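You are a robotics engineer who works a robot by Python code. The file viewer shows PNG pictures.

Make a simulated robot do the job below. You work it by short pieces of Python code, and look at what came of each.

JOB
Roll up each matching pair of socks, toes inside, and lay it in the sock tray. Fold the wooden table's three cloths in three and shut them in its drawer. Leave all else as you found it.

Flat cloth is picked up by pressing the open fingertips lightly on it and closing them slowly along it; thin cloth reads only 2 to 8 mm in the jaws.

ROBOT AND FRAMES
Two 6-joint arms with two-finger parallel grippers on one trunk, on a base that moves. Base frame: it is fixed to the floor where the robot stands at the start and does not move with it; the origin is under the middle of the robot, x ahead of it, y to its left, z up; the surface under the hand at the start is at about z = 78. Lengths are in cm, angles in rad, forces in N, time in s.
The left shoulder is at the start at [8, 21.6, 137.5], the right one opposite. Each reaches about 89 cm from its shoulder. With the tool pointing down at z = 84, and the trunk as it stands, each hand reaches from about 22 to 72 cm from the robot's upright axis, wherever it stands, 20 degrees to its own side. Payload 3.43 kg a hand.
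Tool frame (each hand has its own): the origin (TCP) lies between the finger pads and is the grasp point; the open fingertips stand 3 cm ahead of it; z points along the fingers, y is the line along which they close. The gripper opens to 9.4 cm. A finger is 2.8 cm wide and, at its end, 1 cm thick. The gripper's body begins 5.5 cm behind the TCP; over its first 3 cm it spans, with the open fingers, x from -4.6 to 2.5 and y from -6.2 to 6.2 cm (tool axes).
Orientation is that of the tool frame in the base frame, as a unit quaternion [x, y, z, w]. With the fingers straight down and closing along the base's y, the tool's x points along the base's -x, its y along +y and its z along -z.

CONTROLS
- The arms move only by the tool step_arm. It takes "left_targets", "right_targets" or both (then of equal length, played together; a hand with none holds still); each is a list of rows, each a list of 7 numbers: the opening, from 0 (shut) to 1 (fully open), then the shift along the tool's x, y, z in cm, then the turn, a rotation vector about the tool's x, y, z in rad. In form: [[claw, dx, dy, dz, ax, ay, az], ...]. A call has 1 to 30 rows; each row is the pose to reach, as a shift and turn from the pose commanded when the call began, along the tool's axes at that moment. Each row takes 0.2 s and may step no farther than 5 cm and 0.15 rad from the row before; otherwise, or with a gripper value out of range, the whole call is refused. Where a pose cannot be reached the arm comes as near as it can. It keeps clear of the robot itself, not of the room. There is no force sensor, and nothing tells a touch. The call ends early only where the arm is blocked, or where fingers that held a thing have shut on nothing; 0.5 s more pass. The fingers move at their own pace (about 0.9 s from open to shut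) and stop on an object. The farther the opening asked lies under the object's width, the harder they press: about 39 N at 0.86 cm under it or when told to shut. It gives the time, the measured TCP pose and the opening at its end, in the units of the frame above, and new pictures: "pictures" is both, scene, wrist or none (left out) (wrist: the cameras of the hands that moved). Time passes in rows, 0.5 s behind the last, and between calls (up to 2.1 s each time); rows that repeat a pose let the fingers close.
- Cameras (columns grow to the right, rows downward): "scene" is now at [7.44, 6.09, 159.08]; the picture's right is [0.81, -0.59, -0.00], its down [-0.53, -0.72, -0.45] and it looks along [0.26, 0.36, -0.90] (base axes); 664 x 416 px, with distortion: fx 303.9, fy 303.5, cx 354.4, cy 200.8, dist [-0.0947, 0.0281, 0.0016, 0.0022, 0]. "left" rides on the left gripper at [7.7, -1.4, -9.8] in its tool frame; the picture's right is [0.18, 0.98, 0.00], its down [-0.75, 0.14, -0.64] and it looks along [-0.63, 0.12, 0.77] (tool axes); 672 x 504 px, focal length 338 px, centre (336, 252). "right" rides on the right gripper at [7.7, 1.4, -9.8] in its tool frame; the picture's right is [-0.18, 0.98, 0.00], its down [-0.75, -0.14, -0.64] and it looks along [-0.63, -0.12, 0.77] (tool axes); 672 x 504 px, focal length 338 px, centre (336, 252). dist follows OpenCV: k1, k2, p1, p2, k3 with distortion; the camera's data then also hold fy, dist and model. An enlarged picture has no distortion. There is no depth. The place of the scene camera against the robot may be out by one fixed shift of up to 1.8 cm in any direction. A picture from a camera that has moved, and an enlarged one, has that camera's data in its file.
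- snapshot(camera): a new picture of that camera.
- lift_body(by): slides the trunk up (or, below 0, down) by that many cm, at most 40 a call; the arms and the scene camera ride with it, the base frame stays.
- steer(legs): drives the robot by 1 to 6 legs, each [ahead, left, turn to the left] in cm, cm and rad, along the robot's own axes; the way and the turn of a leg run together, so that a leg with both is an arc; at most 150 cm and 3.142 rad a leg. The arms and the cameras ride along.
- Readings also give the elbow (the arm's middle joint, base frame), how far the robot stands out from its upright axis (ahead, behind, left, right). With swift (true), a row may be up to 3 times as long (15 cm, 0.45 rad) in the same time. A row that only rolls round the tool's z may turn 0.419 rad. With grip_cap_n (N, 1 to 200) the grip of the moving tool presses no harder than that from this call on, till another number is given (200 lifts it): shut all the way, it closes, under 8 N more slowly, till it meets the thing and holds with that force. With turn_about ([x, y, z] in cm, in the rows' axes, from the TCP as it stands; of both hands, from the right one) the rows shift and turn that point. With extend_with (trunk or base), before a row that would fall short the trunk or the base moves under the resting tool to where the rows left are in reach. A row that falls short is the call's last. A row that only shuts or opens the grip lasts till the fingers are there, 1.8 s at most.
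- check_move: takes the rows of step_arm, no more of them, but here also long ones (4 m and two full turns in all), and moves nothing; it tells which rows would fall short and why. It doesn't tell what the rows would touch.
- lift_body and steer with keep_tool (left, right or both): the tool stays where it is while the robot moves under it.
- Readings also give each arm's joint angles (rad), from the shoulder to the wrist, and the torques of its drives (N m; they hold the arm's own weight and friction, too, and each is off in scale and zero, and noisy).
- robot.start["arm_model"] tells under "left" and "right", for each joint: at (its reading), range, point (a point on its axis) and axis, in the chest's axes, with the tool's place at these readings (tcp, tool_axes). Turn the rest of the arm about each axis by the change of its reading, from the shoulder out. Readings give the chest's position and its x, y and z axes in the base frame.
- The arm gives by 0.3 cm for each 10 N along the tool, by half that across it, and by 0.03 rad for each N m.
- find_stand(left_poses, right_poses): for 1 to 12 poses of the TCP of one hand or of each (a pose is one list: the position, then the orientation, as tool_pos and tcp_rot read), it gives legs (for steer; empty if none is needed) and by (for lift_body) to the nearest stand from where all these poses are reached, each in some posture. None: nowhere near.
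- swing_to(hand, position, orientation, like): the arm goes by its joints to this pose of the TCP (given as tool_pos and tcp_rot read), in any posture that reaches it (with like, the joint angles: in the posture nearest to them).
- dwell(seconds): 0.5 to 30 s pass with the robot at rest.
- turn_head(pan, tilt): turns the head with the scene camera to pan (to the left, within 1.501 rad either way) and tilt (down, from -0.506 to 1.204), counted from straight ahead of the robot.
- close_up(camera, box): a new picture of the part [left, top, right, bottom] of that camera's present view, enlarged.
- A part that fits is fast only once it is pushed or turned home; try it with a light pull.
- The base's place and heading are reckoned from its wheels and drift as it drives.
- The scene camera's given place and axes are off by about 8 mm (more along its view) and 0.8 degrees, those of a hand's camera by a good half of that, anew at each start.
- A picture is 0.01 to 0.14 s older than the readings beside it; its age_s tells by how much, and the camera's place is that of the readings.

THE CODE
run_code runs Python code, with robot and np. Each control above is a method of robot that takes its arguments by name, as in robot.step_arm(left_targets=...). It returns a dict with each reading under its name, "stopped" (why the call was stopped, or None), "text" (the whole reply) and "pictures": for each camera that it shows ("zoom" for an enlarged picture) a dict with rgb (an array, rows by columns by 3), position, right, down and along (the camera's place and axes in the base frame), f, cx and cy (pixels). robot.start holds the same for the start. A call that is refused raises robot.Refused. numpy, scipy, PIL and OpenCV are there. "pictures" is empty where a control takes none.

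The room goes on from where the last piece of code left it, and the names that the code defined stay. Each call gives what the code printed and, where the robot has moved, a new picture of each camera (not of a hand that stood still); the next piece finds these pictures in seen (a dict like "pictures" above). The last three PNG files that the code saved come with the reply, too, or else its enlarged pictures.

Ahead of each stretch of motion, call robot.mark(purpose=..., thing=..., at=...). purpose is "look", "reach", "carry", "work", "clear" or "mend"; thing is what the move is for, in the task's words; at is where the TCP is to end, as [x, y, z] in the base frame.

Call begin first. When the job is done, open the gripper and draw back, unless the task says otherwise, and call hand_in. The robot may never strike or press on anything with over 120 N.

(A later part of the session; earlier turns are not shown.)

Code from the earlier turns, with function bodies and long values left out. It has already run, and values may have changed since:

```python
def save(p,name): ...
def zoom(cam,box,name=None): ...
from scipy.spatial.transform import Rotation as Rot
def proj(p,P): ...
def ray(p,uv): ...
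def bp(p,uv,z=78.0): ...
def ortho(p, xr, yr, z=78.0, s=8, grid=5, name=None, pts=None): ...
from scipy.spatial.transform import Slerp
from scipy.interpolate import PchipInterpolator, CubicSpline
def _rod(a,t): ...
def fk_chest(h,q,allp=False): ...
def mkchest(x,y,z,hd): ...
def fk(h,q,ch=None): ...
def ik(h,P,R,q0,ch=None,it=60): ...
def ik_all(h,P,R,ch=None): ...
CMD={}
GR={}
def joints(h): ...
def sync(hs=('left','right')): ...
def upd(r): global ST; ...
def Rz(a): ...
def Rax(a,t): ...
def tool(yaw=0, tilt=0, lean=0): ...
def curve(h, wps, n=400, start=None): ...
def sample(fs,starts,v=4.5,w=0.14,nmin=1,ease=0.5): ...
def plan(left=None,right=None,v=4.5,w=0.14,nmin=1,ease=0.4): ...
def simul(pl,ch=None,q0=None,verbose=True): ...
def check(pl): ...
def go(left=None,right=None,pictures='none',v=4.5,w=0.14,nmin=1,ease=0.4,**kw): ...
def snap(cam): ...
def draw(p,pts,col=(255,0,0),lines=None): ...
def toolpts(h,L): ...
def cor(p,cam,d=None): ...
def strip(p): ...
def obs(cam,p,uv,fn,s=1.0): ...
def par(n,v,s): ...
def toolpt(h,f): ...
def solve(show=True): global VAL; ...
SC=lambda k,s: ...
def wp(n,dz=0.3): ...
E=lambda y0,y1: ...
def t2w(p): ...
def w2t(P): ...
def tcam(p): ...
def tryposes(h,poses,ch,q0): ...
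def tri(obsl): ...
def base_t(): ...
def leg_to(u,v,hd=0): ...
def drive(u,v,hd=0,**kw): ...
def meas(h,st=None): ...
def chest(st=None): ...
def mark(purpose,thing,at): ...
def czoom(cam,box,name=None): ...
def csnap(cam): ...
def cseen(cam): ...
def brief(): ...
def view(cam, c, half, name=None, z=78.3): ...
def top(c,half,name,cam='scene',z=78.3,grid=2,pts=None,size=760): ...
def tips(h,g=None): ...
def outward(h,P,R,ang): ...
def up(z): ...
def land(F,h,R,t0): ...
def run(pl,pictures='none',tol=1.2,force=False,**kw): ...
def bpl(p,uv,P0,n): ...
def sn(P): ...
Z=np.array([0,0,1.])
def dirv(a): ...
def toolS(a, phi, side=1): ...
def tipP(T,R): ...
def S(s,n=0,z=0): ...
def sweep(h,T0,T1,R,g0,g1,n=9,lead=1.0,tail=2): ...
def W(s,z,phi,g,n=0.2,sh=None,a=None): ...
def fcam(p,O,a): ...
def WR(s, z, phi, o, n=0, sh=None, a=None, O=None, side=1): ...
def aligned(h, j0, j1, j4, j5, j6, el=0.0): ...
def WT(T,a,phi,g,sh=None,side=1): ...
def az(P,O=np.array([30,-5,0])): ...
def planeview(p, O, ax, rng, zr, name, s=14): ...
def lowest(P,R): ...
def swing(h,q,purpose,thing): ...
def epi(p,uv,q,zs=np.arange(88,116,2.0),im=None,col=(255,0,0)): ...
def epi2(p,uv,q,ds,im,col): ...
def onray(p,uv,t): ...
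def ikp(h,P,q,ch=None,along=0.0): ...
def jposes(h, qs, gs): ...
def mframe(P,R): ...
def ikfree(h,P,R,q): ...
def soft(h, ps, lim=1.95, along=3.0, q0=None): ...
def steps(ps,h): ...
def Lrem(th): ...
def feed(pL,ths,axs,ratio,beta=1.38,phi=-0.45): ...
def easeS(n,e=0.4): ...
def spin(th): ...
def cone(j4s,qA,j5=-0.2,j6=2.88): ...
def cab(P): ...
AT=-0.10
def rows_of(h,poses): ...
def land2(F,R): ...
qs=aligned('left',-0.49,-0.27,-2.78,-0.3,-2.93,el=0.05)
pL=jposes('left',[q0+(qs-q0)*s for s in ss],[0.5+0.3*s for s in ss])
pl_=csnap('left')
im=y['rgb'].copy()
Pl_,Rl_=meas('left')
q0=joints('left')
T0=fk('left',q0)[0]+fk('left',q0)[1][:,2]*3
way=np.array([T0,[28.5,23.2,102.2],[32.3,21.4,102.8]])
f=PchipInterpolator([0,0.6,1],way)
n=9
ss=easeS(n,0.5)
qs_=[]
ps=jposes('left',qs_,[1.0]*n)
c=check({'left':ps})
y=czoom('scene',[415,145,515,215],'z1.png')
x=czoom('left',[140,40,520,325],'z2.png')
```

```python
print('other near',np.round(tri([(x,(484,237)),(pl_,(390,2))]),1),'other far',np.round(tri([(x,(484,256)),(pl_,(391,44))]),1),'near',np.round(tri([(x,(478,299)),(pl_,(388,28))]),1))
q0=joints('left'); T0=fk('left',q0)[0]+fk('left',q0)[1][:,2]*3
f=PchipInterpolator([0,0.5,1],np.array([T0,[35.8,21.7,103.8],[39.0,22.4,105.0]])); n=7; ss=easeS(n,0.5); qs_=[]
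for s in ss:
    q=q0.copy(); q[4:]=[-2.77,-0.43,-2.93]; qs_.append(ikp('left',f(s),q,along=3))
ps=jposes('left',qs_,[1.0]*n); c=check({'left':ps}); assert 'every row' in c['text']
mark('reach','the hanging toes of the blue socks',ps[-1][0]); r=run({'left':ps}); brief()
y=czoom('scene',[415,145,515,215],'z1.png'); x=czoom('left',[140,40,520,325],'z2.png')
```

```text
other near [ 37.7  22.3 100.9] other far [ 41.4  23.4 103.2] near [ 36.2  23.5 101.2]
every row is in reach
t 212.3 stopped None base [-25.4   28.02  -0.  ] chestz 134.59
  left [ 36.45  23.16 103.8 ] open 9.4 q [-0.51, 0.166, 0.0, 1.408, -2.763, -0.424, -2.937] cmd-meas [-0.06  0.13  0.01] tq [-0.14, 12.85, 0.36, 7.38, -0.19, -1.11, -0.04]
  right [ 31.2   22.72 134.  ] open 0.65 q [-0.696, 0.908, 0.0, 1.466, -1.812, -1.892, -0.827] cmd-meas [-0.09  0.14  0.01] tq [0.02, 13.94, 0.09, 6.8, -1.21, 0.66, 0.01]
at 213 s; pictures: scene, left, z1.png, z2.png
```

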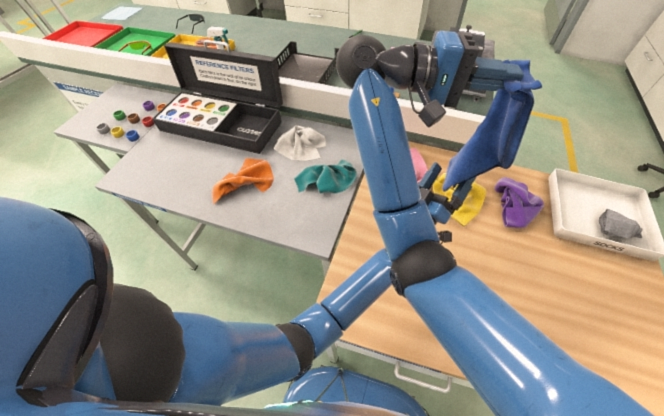

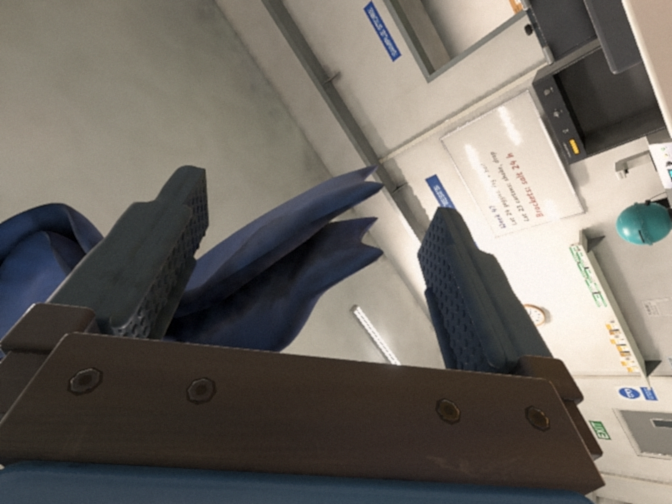

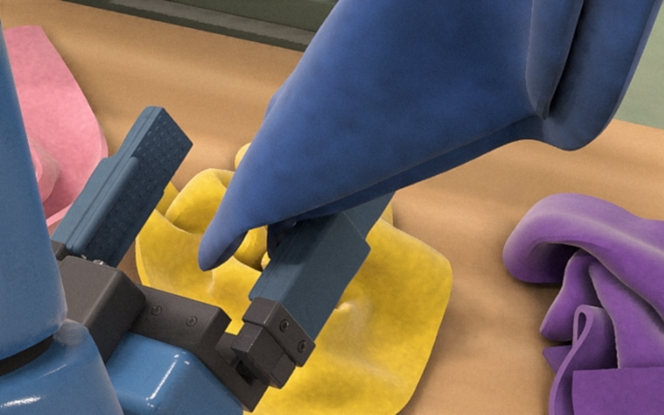

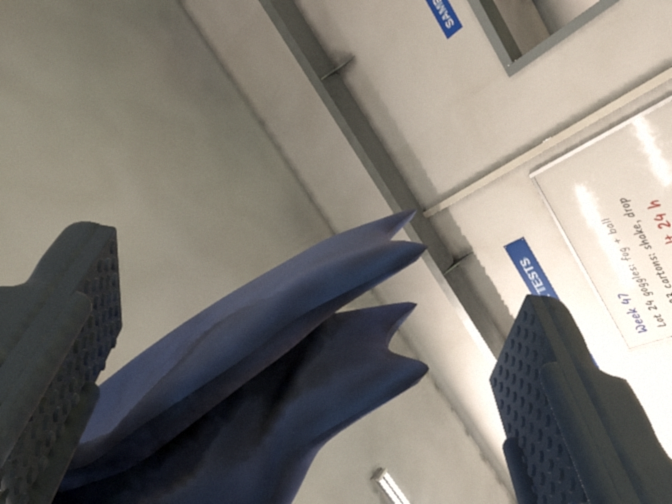

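```python
q0=joints('left'); T0=fk('left',q0)[0]+fk('left',q0)[1][:,2]*3; d=np.array([-0.1,-0.7,1.1]); qs_=[]
gs=(0.75,0.5,0.3,0.14,0.0,0.0)
for k in range(6):
    q=q0.copy(); q[4:]=[-2.77,-0.43,-2.93]; qs_.append(ikp('left',T0+d*min(1,(k+1)/5),q,along=3))
r=run({'left':jposes('left',qs_,gs)}); brief()
y=czoom('scene',[415,145,515,215],'z1.png'); x=czoom('left',[200,100,460,295],'z2.png')
```

```text
t 214.3 stopped None base [-25.4   28.02  -0.  ] chestz 134.59
  left [ 36.4   22.34 104.78] open 0.79 q [-0.52, 0.18, 0.0, 1.41, -2.775, -0.428, -2.923] cmd-meas [-0.01  0.13  0.06] tq [0.05, 13.31, 0.32, 7.84, -0.2, -1.0, -0.06]
  right [ 31.19  22.71 134.  ] open 0.65 q [-0.696, 0.908, 0.0, 1.466, -1.812, -1.892, -0.827] cmd-meas [-0.08  0.15  0.01] tq [-0.02, 14.02, -0.14, 7.03, -1.22, 0.72, 0.03]
at 215 s; pictures: scene, left, z1.png, z2.png
```

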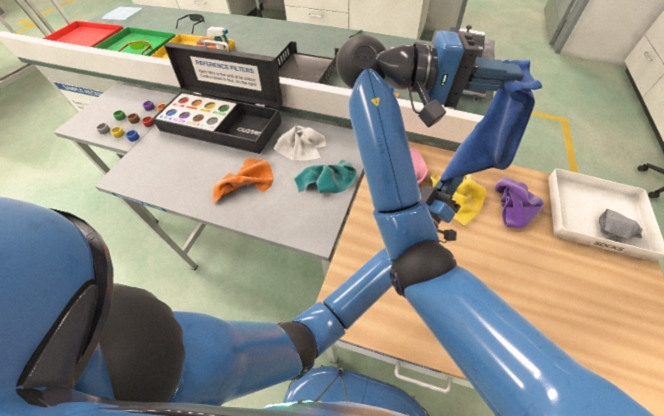

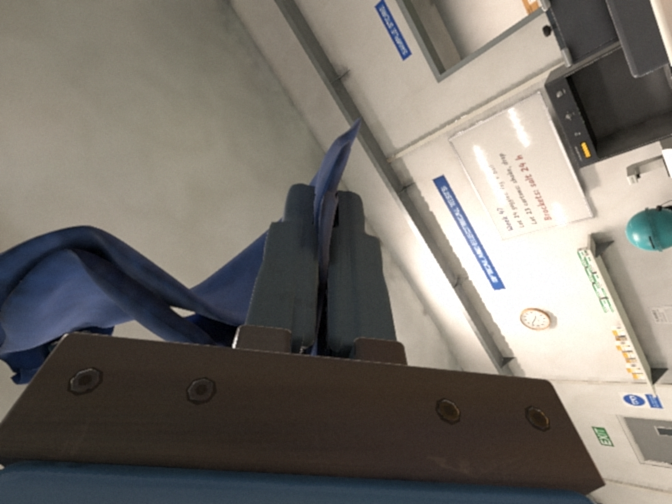

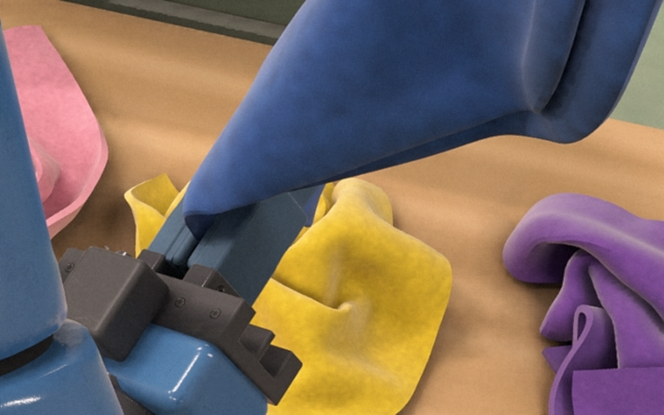

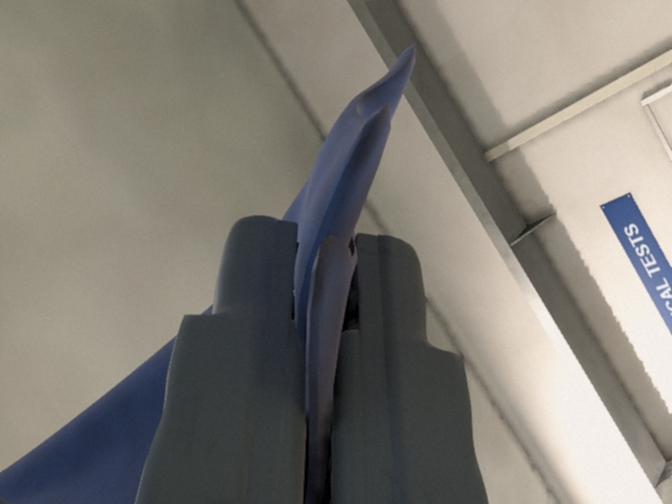

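```python
qA=joints('left'); qB=aligned('left',-0.44,0.22,-2.77,-0.2,-2.93,el=-0.07)
PB,RB=fk('left',qB); C1,A1,B1=mframe(PB,RB); aB=np.arctan2(-B1[1],-B1[0]); print(C1,aB)
n=22; ss=easeS(n)
pL=jposes('left',[qA+(qB-qA)*s for s in ss],[0]*n)
Rr0=CMD['right'][1]; Rr1=toolS(aB,-0.45,-1); sl=Slerp([0,1],Rot.from_matrix([Rr0,Rr1])); print('turn',Rot.from_matrix(Rr0.T@Rr1).magnitude())
C0,A0,B0=mframe(*CMD['left']); d0=CMD['right'][0]+Rr0[:,2]*3-C0; x0=d0@A0; b0=np.arctan2(d0@B0,d0[2]); r0=np.hypot(d0@B0,d0[2]); print(x0,b0,r0)
pR=[]
for s,(P,R,g) in zip(ss,pL):
    C,A,Bn=mframe(P,R); b=b0+(1.38-b0)*s; rr=r0+(21.6-r0)*s**0.7; T=C+A*(x0+(3-x0)*s)+rr*(Bn*np.sin(b)+Z*np.cos(b)); Rr=sl(s).as_matrix(); pR.append((tipP(T,Rr),Rr,0))
pl={'left':pL,'right':soft('right',pR)}; qq=simul(pl); print(steps(pl['right'],'right')); c=check(pl)
assert 'every row' in c['text']
mark('work','roll the blue socks',pl['right'][-1][0]); r=run(pl); brief()
y=view('scene',C1+B1*9,15,'z1.png',z=95)
ortho(fcam(y,C1,np.arctan2(A1[1],A1[0])),(-14,10),(-24,6),z=98,s=24,grid=2,name='o1.png')
```

```text
[42.15729048 23.39877622 96.72705586] 1.2017406245457805
turn 2.0244232594138163
-5.078612007153172 0.13567210613110936 28.412026033857824
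left rows 22 ik err 0.00 max dq 0.01 end [-0.44  0.22  0.    1.28 -2.77 -0.2  -2.93]
right rows 22 ik err 0.00 max dq 0.20 end [ 0.27  0.55  0.    1.65  0.52 -1.95  0.38]
(np.float64(2.1), 0.163)
every row is in reach
Traceback (most recent call last):
  File "code86", line 13, in <module>
    mark('work','roll the blue socks',pl['right'][-1][0]); r=run(pl); brief()
                                                             ~~~^^^^
  File "code22", line 18, in run
    r=upd(robot.step_arm(**a,pictures=pictures if j==n else 'none',**kw))
          ~~~~~~~~~~~~~~^^^^^^^^^^^^^^^^^^^^^^^^^^^^^^^^^^^^^^^^^^^^^^^^
Refused: row 13 steps farther than a row can; nothing moved
at 217 s; pictures: scene
```

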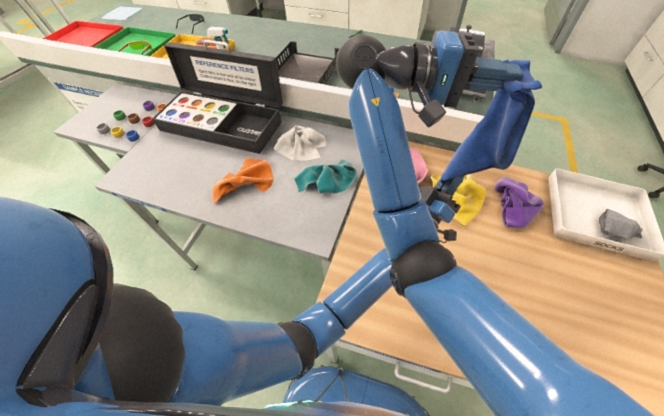

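```python
def refine(pl,v=4.6,w=0.142):
    n=len(next(iter(pl.values()))); cost=np.ones(n)
    for h,ps in pl.items():
        P0,R0=CMD[h]
        for k,(P,R,g) in enumerate(ps):
            cost[k]=max(cost[k],np.linalg.norm(P-P0)/v,Rot.from_matrix(R0.T@R).magnitude()/w); P0,R0=P,R
    if cost.max()<=1: return pl
    T=np.r_[0,np.cumsum(cost)]; m=int(np.ceil(T[-1])); t=np.minimum(np.arange(1,m+1)*T[-1]/m,T[-1]); out={}
    for h,ps in pl.items():
        Ps=np.array([CMD[h][0]]+[p[0] for p in ps]); sl=Slerp(T,Rot.from_matrix([CMD[h][1]]+[p[1] for p in ps])); gs=[GR[h]]+[p[2] for p in ps]
        out[h]=[(np.array([np.interp(x,T,Ps[:,i]) for i in range(3)]),sl(x).as_matrix(),float(np.interp(x,T,gs))) for x in t]
    return out
pl=refine(pl); print(steps(pl['right'],'right'),len(pl['right']))
mark('work','roll the blue socks',pl['right'][-1][0]); r=run(pl); brief()
y=view('scene',C1+B1*9,15,'z1.png',z=95)
ortho(fcam(y,C1,np.arctan2(A1[1],A1[0])),(-14,10),(-24,6),z=98,s=24,grid=2,name='o1.png')
```

```text
(np.float64(2.03), 0.139) 23
t 222.4 stopped None base [-25.4   28.02  -0.  ] chestz 134.59
  left [40.25 23.9  96.43] open 0.76 q [-0.447, 0.222, 0.0, 1.276, -2.737, -0.204, -2.965] cmd-meas [0.03 0.21 0.04] tq [0.45, 14.03, 0.37, 7.64, -0.15, -1.15, -0.01]
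  right [ 36.38   1.19 103.4 ] open 0.54 q [0.276, 0.546, 0.0, 1.653, 0.52, -1.951, 0.377] cmd-meas [0.03 0.16 0.  ] tq [-0.59, 11.05, 0.04, 8.56, 0.67, 0.19, 0.1]
at 223 s; pictures: scene, right, left, z1.png, o1.png
```

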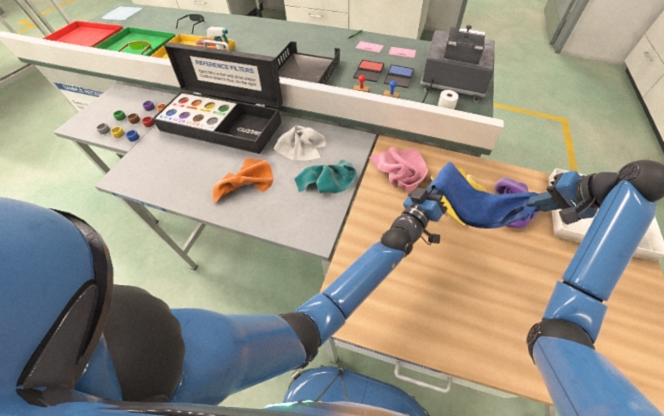

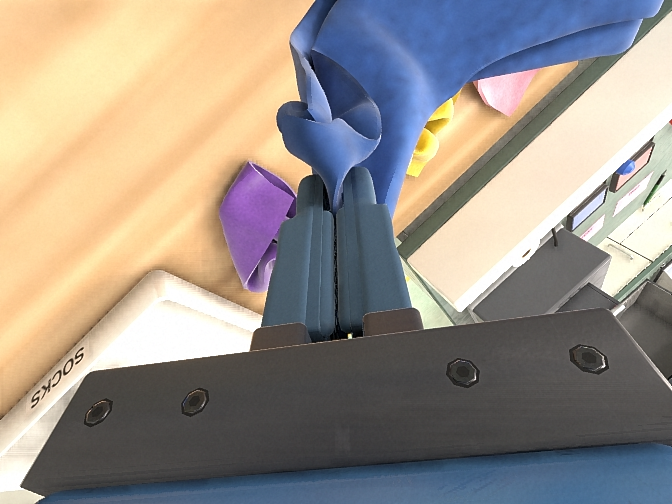

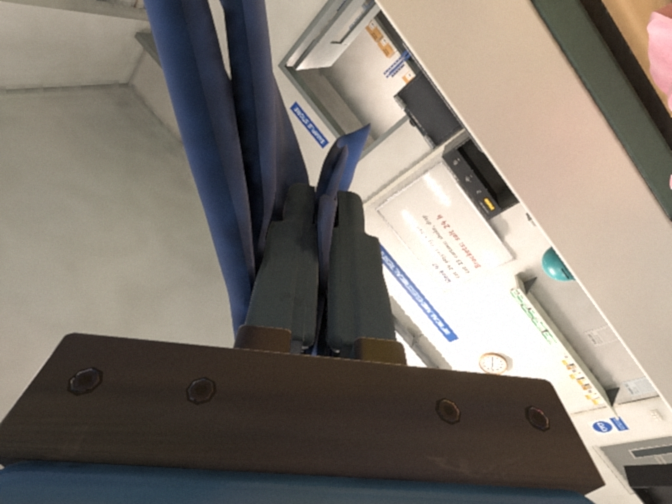

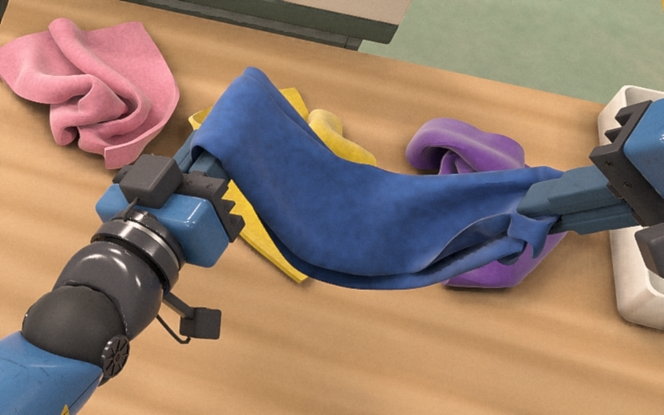

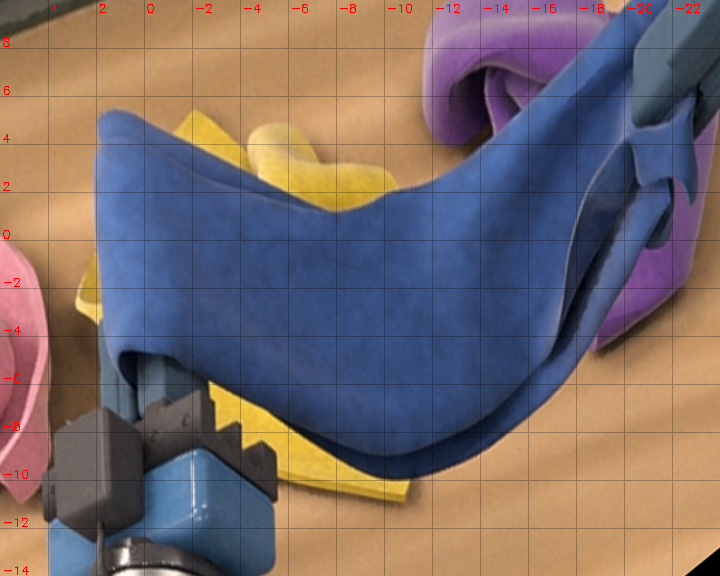

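```python
PW,RW=CMD['left']
ss=easeS(14,0.25); ths=3.0*ss
pL=[spin(t) for t in ths]; pR=feed(pL,ths,3+0*ss,0.86+0.03*ss)
pl={'left':pL,'right':pR}; simul(pl); c=check(pl); assert 'every row' in c['text']
mark('work','roll the blue socks',pR[-1][0]); r=run(pl); brief()
y=view('scene',C1+B1*6,12,'z1.png',z=96)
ortho(fcam(y,C1,np.arctan2(A1[1],A1[0])),(-14,10),(-20,6),z=98,s=26,grid=2,name='o1.png')
```

```text
left rows 14 ik err 0.00 max dq 0.24 end [-0.44  0.22  0.    1.28 -2.77 -0.2   0.07]
right rows 14 ik err 0.00 max dq 0.01 end [ 0.17  0.62  0.    1.52  0.49 -1.95  0.43]
every row is in reach
t 226.8 stopped None base [-25.4   28.02  -0.  ] chestz 134.59
  left [40.3  24.   96.42] open 0.76 q [-0.442, 0.22, 0.0, 1.279, -2.782, -0.199, 0.08] cmd-meas [-0.02  0.11  0.05] tq [0.44, 13.41, 0.44, 8.06, -0.12, -1.11, -0.07]
  right [ 38.41   5.81 102.82] open 0.54 q [0.173, 0.613, 0.0, 1.529, 0.487, -1.951, 0.428] cmd-meas [0.03 0.13 0.04] tq [0.29, 12.46, -0.53, 8.53, 0.81, 0.08, 0.06]
at 227 s; pictures: scene, right, left, z1.png, o1.png
```

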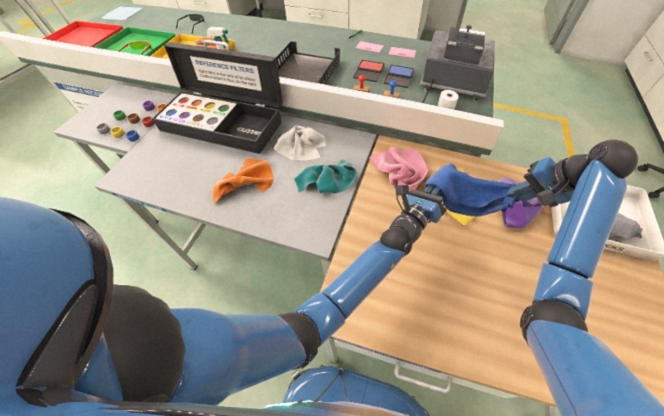

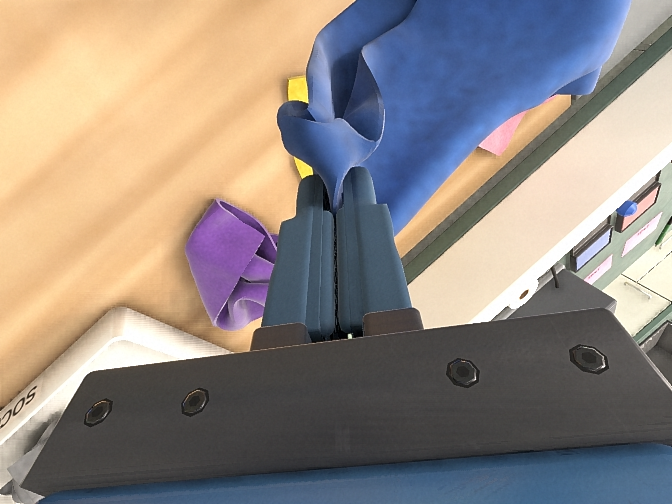

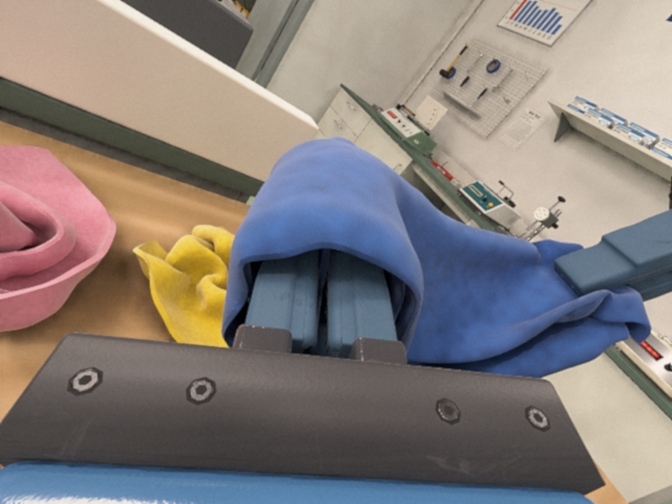

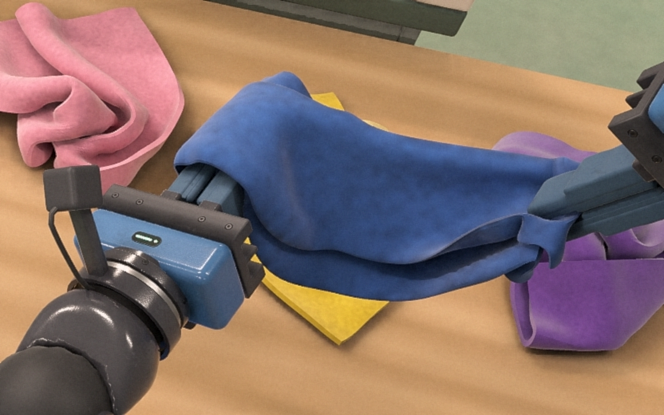

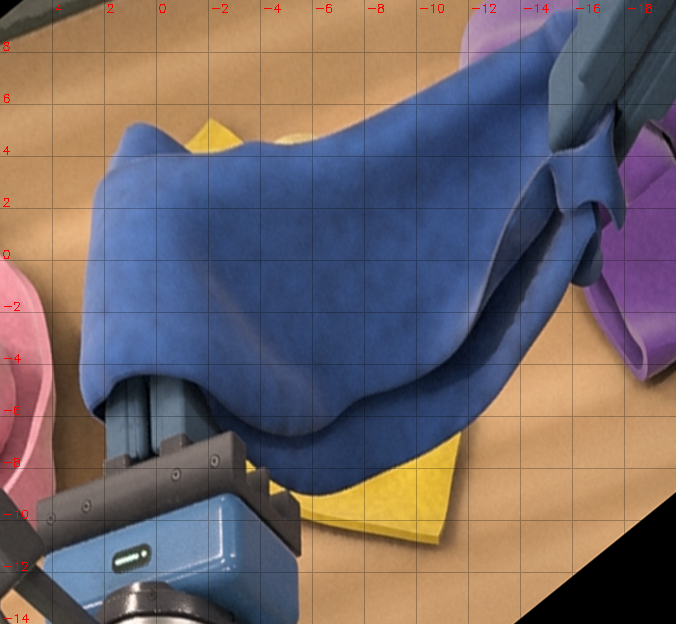

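```python
ss=easeS(14,0.25); ths=3.0+2.83*ss
axs=np.interp(ss,[0,0.5,1],[3,0.3,-0.3])
pL=[spin(t) for t in ths]; pR=feed(pL,ths,axs,0.88+0.0*ss)
pl={'left':pL,'right':pR}; simul(pl); c=check(pl); assert 'every row' in c['text']
mark('work','roll the blue socks',pR[-1][0]); r=run(pl); brief()
y=view('scene',C1+B1*4,10,'z1.png',z=96)
ortho(fcam(y,C1,np.arctan2(A1[1],A1[0])),(-14,10),(-20,6),z=98,s=26,grid=2,name='o1.png')
```

```text
left rows 14 ik err 0.00 max dq 0.23 end [-0.44  0.22  0.    1.28 -2.77 -0.2   2.9 ]
right rows 14 ik err 0.01 max dq 0.02 end [ 0.04  0.58  0.    1.53  0.45 -1.93  0.53]
every row is in reach
t 230.8 stopped None base [-25.4   28.02  -0.  ] chestz 134.59
  left [40.29 23.94 96.39] open 0.76 q [-0.443, 0.223, 0.0, 1.272, -2.768, -0.211, 2.896] cmd-meas [-0.01  0.18  0.08] tq [0.12, 13.71, 0.47, 8.0, 0.04, -1.09, -0.02]
  right [ 37.77  12.76 101.27] open 0.54 q [0.042, 0.583, 0.0, 1.532, 0.459, -1.923, 0.529] cmd-meas [-0.03  0.12  0.04] tq [-0.07, 11.8, -0.59, 8.61, 0.82, 0.16, 0.07]
at 231 s; pictures: scene, right, left, z1.png, o1.png
```

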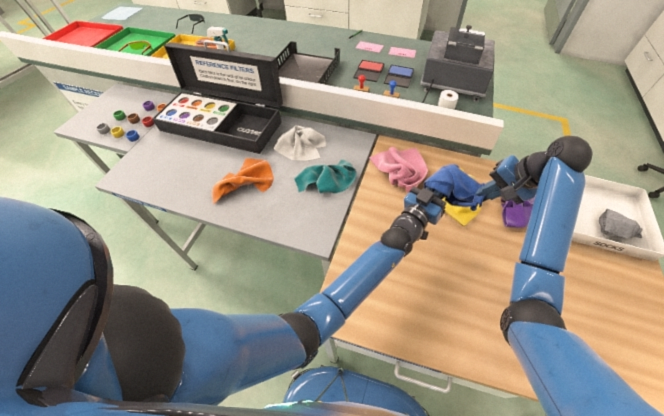

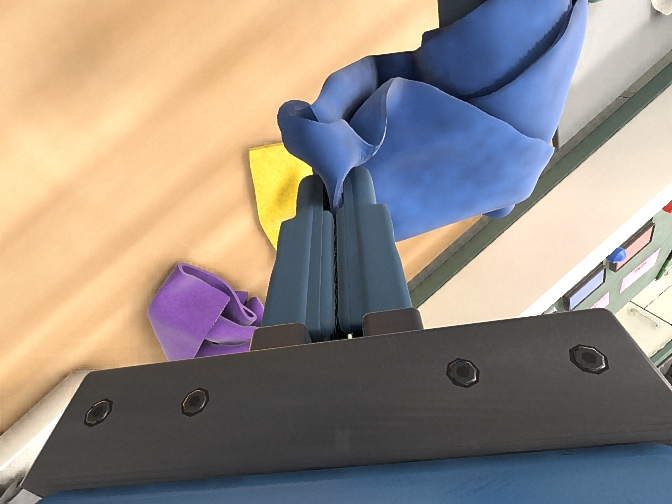

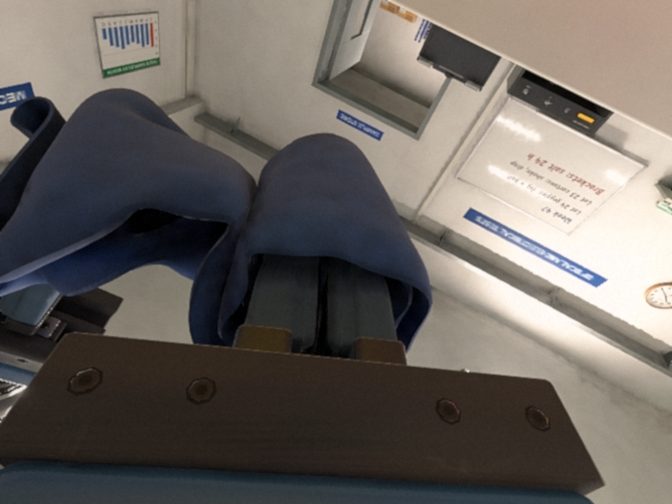

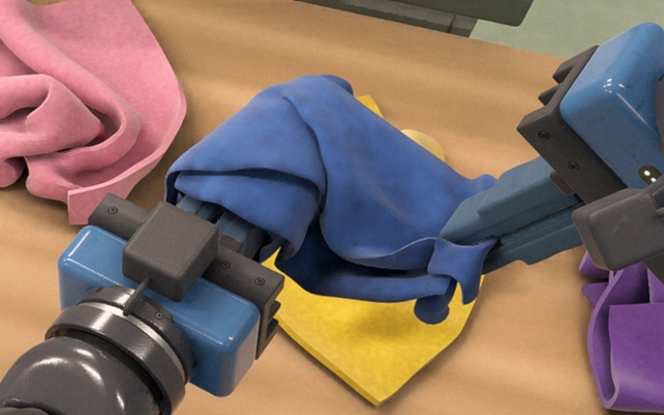

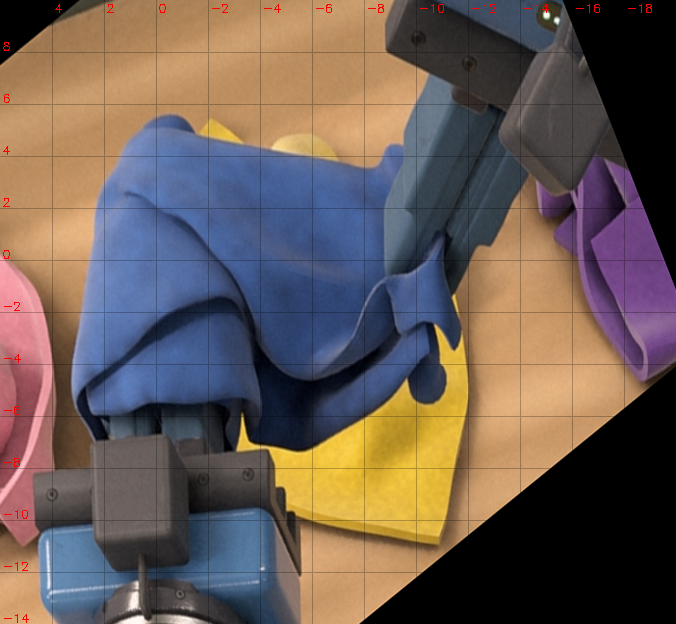

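```python
qA=joints('left'); CWm=fk('left',qA)[0]+fk('left',qA)[1][:,2]*2
ss=easeS(24,0.25); j4s=qA[4]+2.75*ss; qs=cone(j4s,qA)
pL=jposes('left',qs,[0]*len(qs)); pR=[]
for (P,R,g),s in zip(pL,ss):
    C,A,Bn=mframe(P,R); rr=np.interp(s,[0,0.25,1],[10.1,9.8,6.4]); ax=np.interp(s,[0,0.3,1],[-0.3,-0.8,-1.0]); beta=1.38+0.08*s
    T=C+R[:,2]*ax+rr*(Bn*np.sin(beta)+Z*np.cos(beta)); Rr=toolS(aB,-0.45-0.35*s,-1); pR.append((tipP(T,Rr),Rr,0))
pl={'left':pL,'right':soft('right',pR)}; simul(pl); print(steps(pL,'left')); c=check(pl); assert 'every row' in c['text']
mark('work','roll the blue socks',pR[-1][0]); r=run(pl); brief()
y=view('scene',C1+B1*3,9,'z1.png',z=96)
```

```text
left rows 24 ik err 0.00 max dq 0.13 end [-0.42  0.2   0.    1.46 -0.03 -0.2   2.89]
right rows 24 ik err 0.00 max dq 0.01 end [ 0.09  0.48  0.    1.52  0.77 -1.68  0.49]
(np.float64(0.2), 0.129)
every row is in reach
t 236.3 stopped None base [-25.4   28.02  -0.  ] chestz 134.59
  left [40.29 23.72 96.71] open 0.76 q [-0.422, 0.206, 0.0, 1.454, -0.007, -0.201, 2.873] cmd-meas [0.03 0.31 0.14] tq [3.32, 14.6, 0.4, 9.08, 0.04, 1.58, 0.13]
  right [38.03 15.73 99.54] open 0.54 q [0.093, 0.478, 0.0, 1.515, 0.773, -1.676, 0.489] cmd-meas [-0.14  0.06 -0.  ] tq [2.03, 9.9, -0.37, 8.07, 0.2, -0.36, 0.04]
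at 236 s; pictures: scene, right, left, z1.png
```

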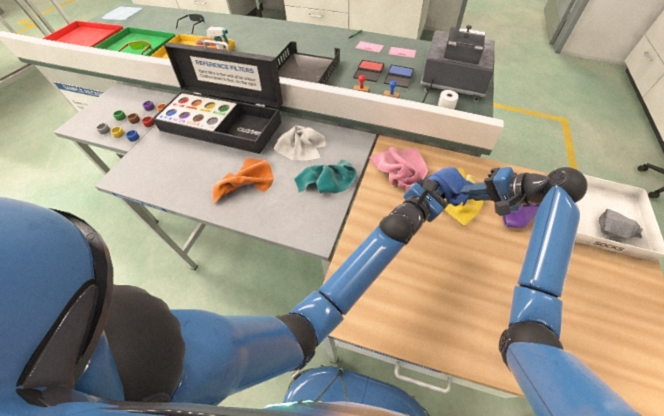

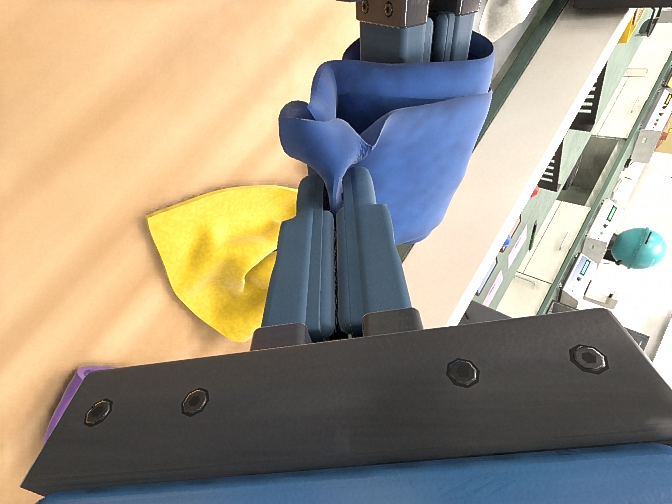

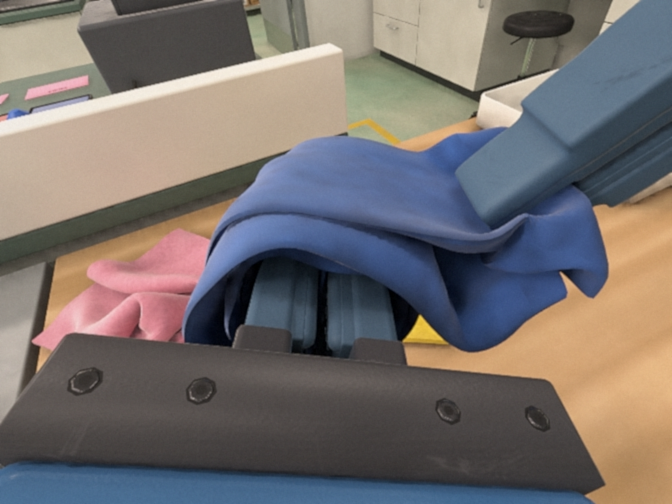

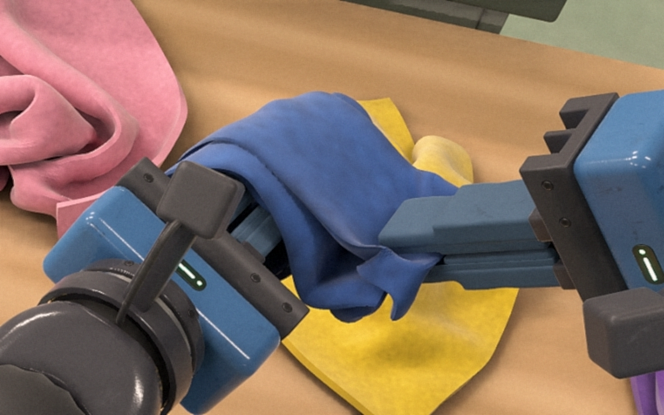

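```python
qA=joints('left'); C0m=fk('left',qA)[0]+fk('left',qA)[1][:,2]*2; C,A,Bn=mframe(*meas('left'))
n=22; ss=np.arange(1,n+1)/n; qs=[]; q=qA.copy()
for s in ss:
    e=np.clip((s-0.18)/0.82,0,1); q=q.copy(); q[4]=qA[4]+2.0*e; q[5]=-0.2; q[6]=2.87; q=ikp('left',C0m-A*2.5*e+up(-0.5*e),q,along=2); qs.append(q)
pL=jposes('left',qs,[0]*n); C,A,Bn=mframe(*pL[-1][:2]); aB=np.arctan2(-Bn[1],-Bn[0])
Pr,Rr=CMD['right']
f,_=curve('right',[(Pr+Rr[:,2]*0.4,Rr,0.35,3),(Pr-Rr[:,2]*4.5+up(0.5)+A*1,Rr,0.5,5),WT(C+A*3+Bn*4+up(7.5),aB,-0.4,0.75,sh=7,side=-1),WT(C+A*3.0+up(5.5),aB,0,0.9,sh=7,side=-1)])
pR=soft('right',[f(s) for s in ss]); pR=[(P,R,max(g,0.35)) for P,R,g in pR]
pl={'left':pL,'right':pR}; qq=simul(pl); print(steps(pR,'right'),steps(pL,'left')); c=check(pl); assert 'every row' in c['text']
mark('work','roll the blue socks',pR[-1][0]); r=run(pl); brief()
y=view('scene',C,8,'z1.png',z=96); pr_=csnap('right'); C,A,Bn=mframe(*meas('left'))
im=ortho(fcam(pr_,C,np.arctan2(A[1],A[0])),(-8,12),(-8,8),z=C[2]+1,s=35,grid=2,name='o1.png')
```

```text
left rows 22 ik err 0.00 max dq 0.11 end [-0.36  0.15  0.    1.39  2.   -0.2   2.86]
right rows 22 ik err 0.00 max dq 0.12 end [-0.26  0.86  0.    1.17 -0.   -1.95  0.8 ]
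(np.float64(1.52), 0.077) (np.float64(0.34), 0.111)
every row is in reach
t 241.5 stopped None base [-25.4   28.02  -0.  ] chestz 134.59
  left [38.19 24.8  95.82] open 0.76 q [-0.36, 0.152, 0.0, 1.391, 1.998, -0.199, 2.864] cmd-meas [-0.07  0.16  0.06] tq [0.2, 12.91, 0.39, 7.99, 0.16, -0.52, -0.02]
  right [ 42.13  22.21 104.45] open 8.57 q [-0.257, 0.86, 0.0, 1.182, -0.002, -1.953, 0.796] cmd-meas [0.02 0.11 0.03] tq [-0.2, 14.88, -0.44, 8.6, 0.18, 0.0, 0.02]
at 242 s; pictures: scene, right, left, z1.png, o1.png
```

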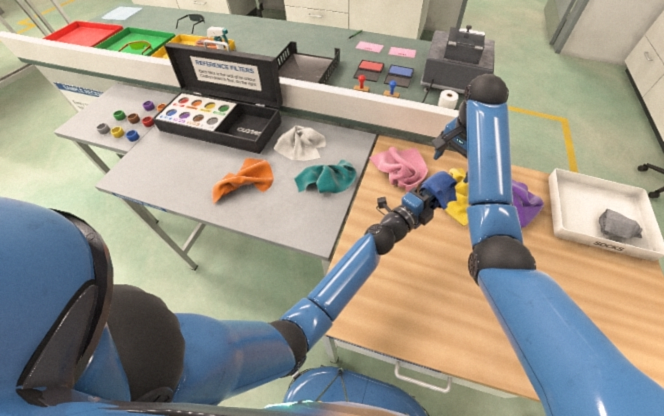

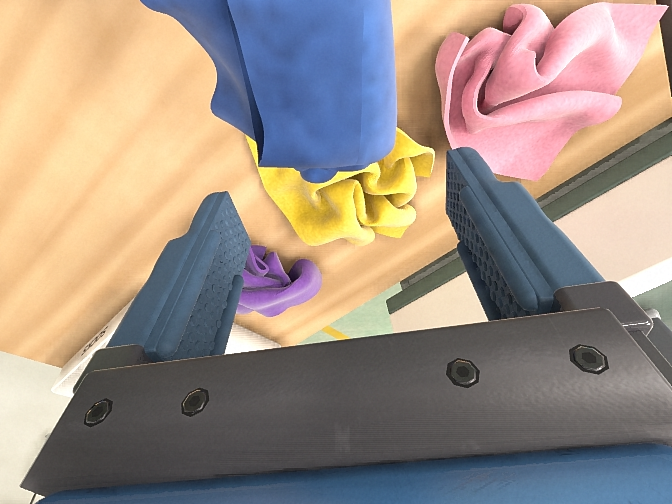

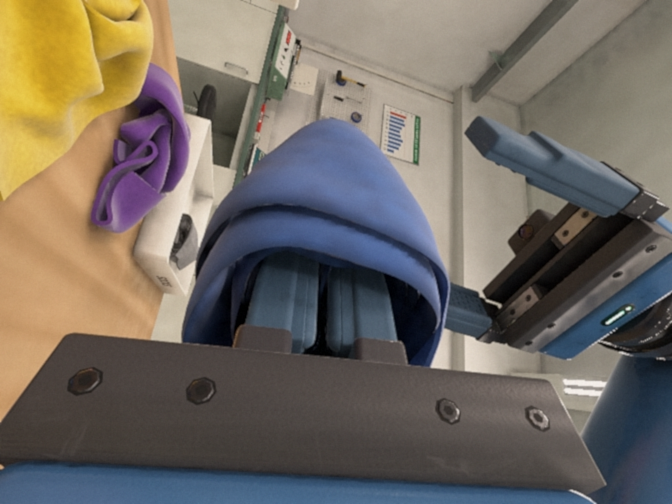

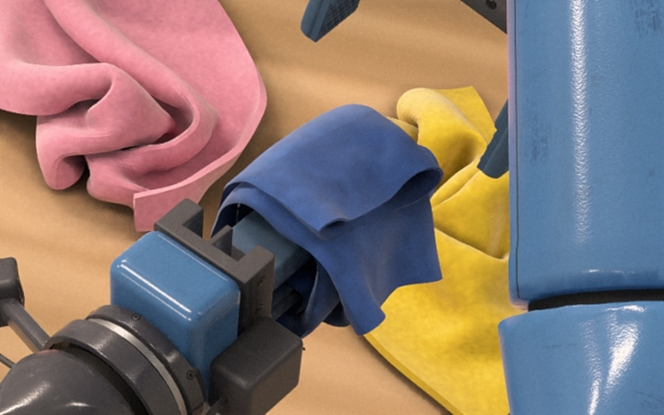

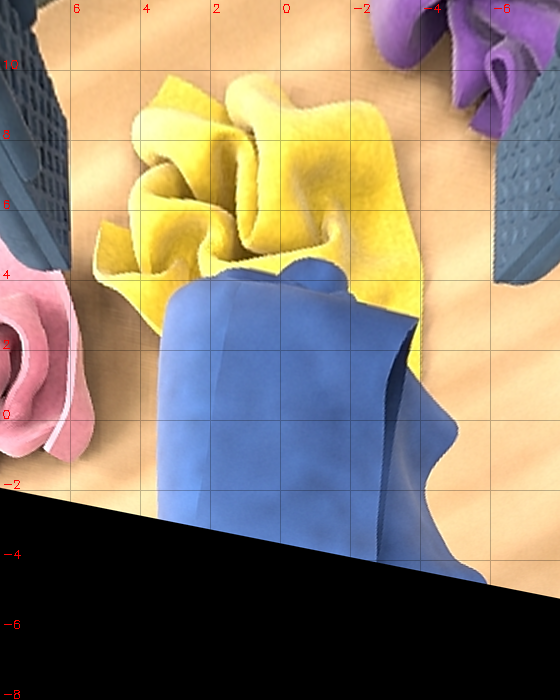

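```python
Tg=C+A*2.6+up(0.1)
pl=plan(right=[WT(Tg+Bn*0.5+up(3.5),aB,0,1.0,2,-1),WT(Tg+Bn*0.5+up(-1.5),aB,0,1.0,3,-1),WT(Tg+Bn*0.4+up(-2.5),aB,0,0.8,1,-1),WT(Tg+Bn*0.0+up(-2.4),aB,0,0.3,2,-1),WT(Tg-Bn*0.3+up(-2.4),aB,0,0.0,1.5,-1)],nmin=12,ease=0)
pl['right']=soft('right',pl['right'],1.97)
c=check(pl); assert 'every row' in c['text']
mark('reach','the blue roll',pl['right'][-1][0]); r=run(pl); brief()
y=view('scene',C,8,'z1.png',z=96)
```

```text
every row is in reach
t 245.5 stopped None base [-25.4   28.02  -0.  ] chestz 134.59
  left [37.85 25.08 95.7 ] open 0.76 q [-0.358, 0.14, 0.0, 1.403, 1.991, -0.199, 2.868] cmd-meas [ 0.26 -0.12  0.18] tq [-1.76, 16.25, 0.32, 7.93, 0.17, -0.69, 0.16]
  right [42.61 22.2  96.66] open 1.37 q [-0.257, 0.878, 0.0, 0.901, -0.007, -1.775, 0.798] cmd-meas [-0.33  0.48 -0.03] tq [-9.86, 13.75, -0.32, 7.52, 3.27, -1.44, 0.15]
at 246 s; pictures: scene, right, left, z1.png
```

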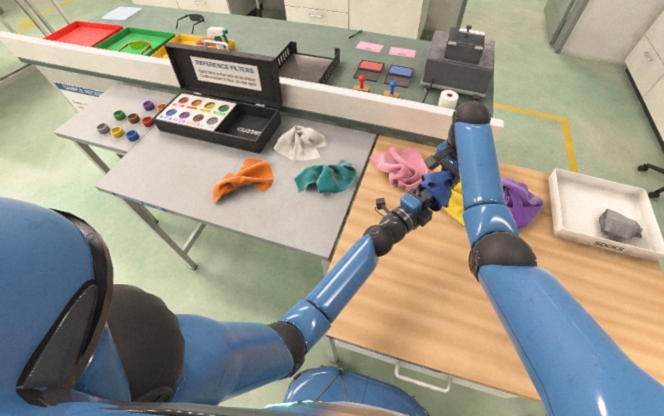

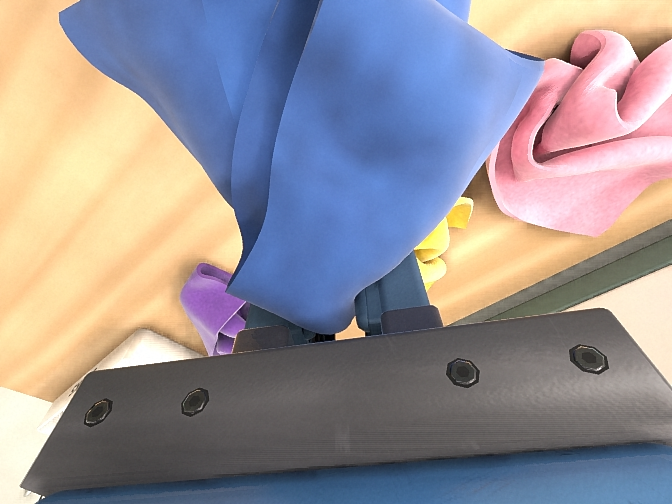

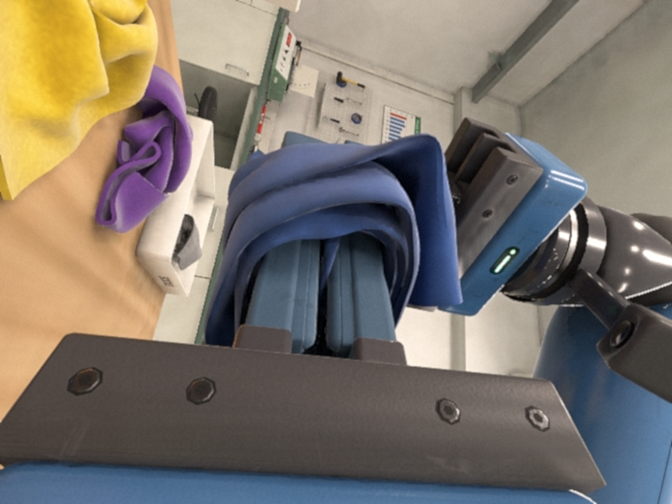

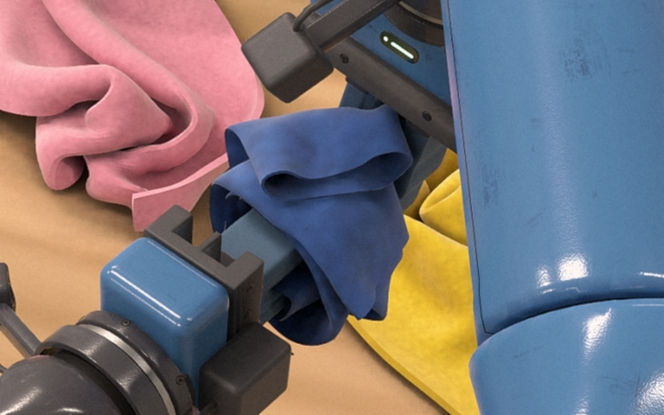

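```python
qA=joints('left'); Pm,Rm=meas('left'); C0m=fk('left',qA)[0]+fk('left',qA)[1][:,2]*2
ds=[0.15,0.3,0.5,0.9,1.5,2.3,3.2,4.2,5.3,6.6,8,9.2,9.8]; qs=[]; q=qA.copy()
for d in ds: q=ikp('left',C0m-Rm[:,2]*d,q,along=2); qs.append(q)
pL=jposes('left',qs,[0.15]*len(qs))
c=check({'left':pL}); assert 'every row' in c['text']
mark('clear','the blue roll',pL[-1][0]); r=run({'left':pL}); brief()
y=view('scene',C,8,'z1.png',z=96); x=czoom('left',[120,20,520,320],'z2.png')
```

```text
every row is in reach
t 251.7 stopped None base [-25.4   28.02  -0.  ] chestz 134.59
  left [29.46 29.92 95.12] open 1.26 q [-0.325, -0.127, 0.0, 1.677, 2.002, -0.202, 2.857] cmd-meas [-0.02  0.15  0.04] tq [0.45, 8.15, 0.42, 7.71, 0.23, -0.58, -0.1]
  right [42.32 22.56 96.59] open 1.26 q [-0.26, 0.874, 0.0, 0.904, 0.002, -1.78, 0.801] cmd-meas [-0.04  0.12  0.04] tq [-0.13, 14.9, -0.41, 9.03, 0.04, -0.15, 0.05]
at 252 s; pictures: scene, right, left, z1.png, z2.png
```

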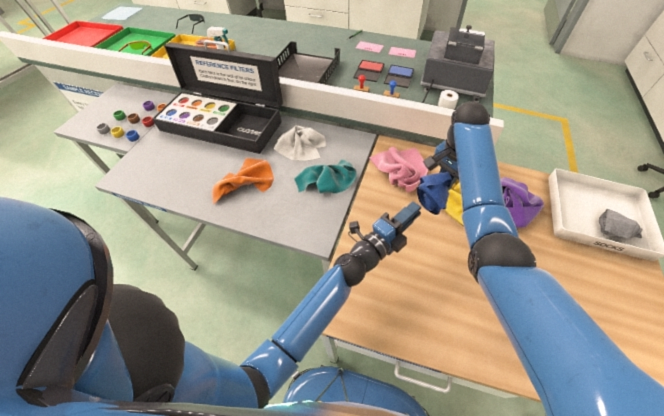

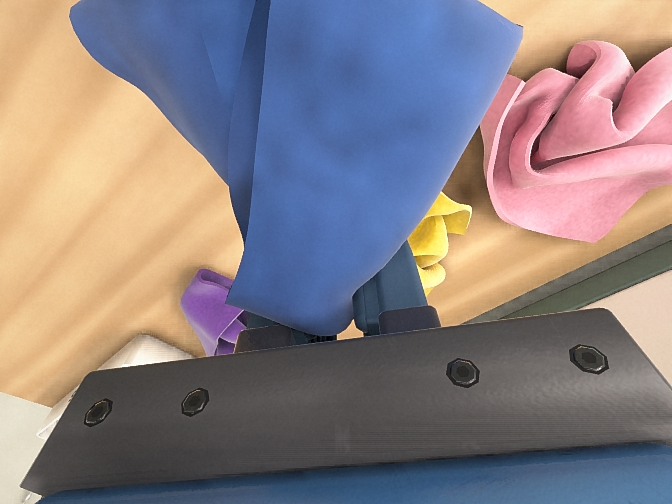

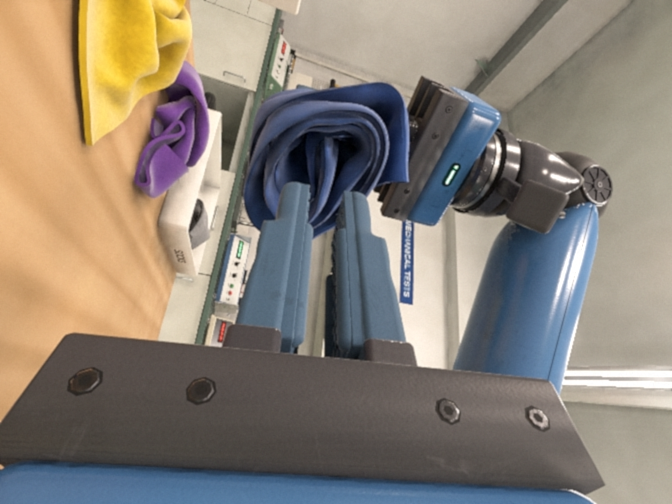

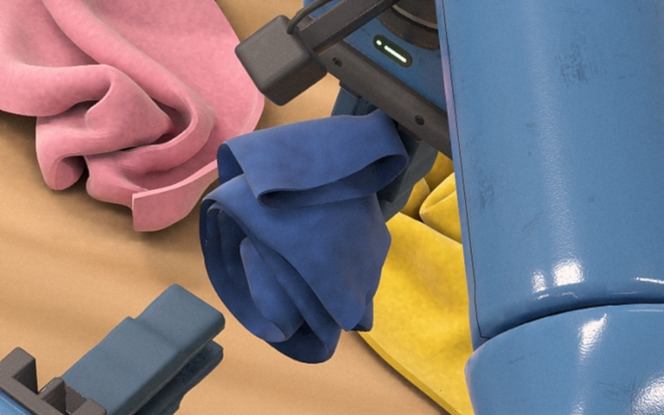

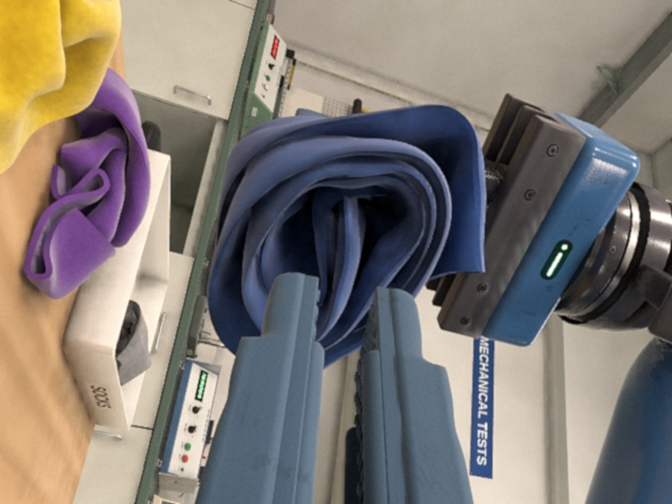

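```python
pl=plan(right=[WT((44,6,96),0.55,-0.25,0,side=-1),WT((51,-14.5,91),AT,-0.55,0,side=-1)],v=3.2,ease=0.6)
pl['right']=soft('right',pl['right']); simul(pl); c=check(pl); assert 'every row' in c['text']
mark('carry','the blue roll to the sock tray',pl['right'][-1][0]+np.array([6.5,-11,0])); r=run(pl)
r=drive(-18.8,16.5); brief()
p=top((58,-28),18,'o1.png',z=82.5); x=czoom('left',[0,0,336,252],'z2.png')
```

```text
right rows 16 ik err 0.00 max dq 0.09 end [ 0.34  0.77  0.    0.92  0.14 -1.15  1.31]
every row is in reach
stopped None base in table frame [-1.91241536e+01  1.65723724e+01 -2.16437291e-03]
t 257.6 stopped None base [-19.12  16.57  -0.  ] chestz 134.59
  left [36.32 18.03 95.13] open 1.26 q [-0.325, -0.126, 0.0, 1.677, 2.004, -0.204, 2.855] cmd-meas [0. 0. 0.] tq [0.2, 7.57, 0.42, 7.8, 0.21, -0.48, -0.08]
  right [ 56.12 -26.39  93.39] open 1.19 q [0.34, 0.766, 0.0, 0.915, 0.136, -1.147, 1.306] cmd-meas [0. 0. 0.] tq [-0.29, 14.93, -0.18, 10.09, 0.32, 0.43, 0.1]
at 258 s; pictures: scene, right, left, o1.png, z2.png
```

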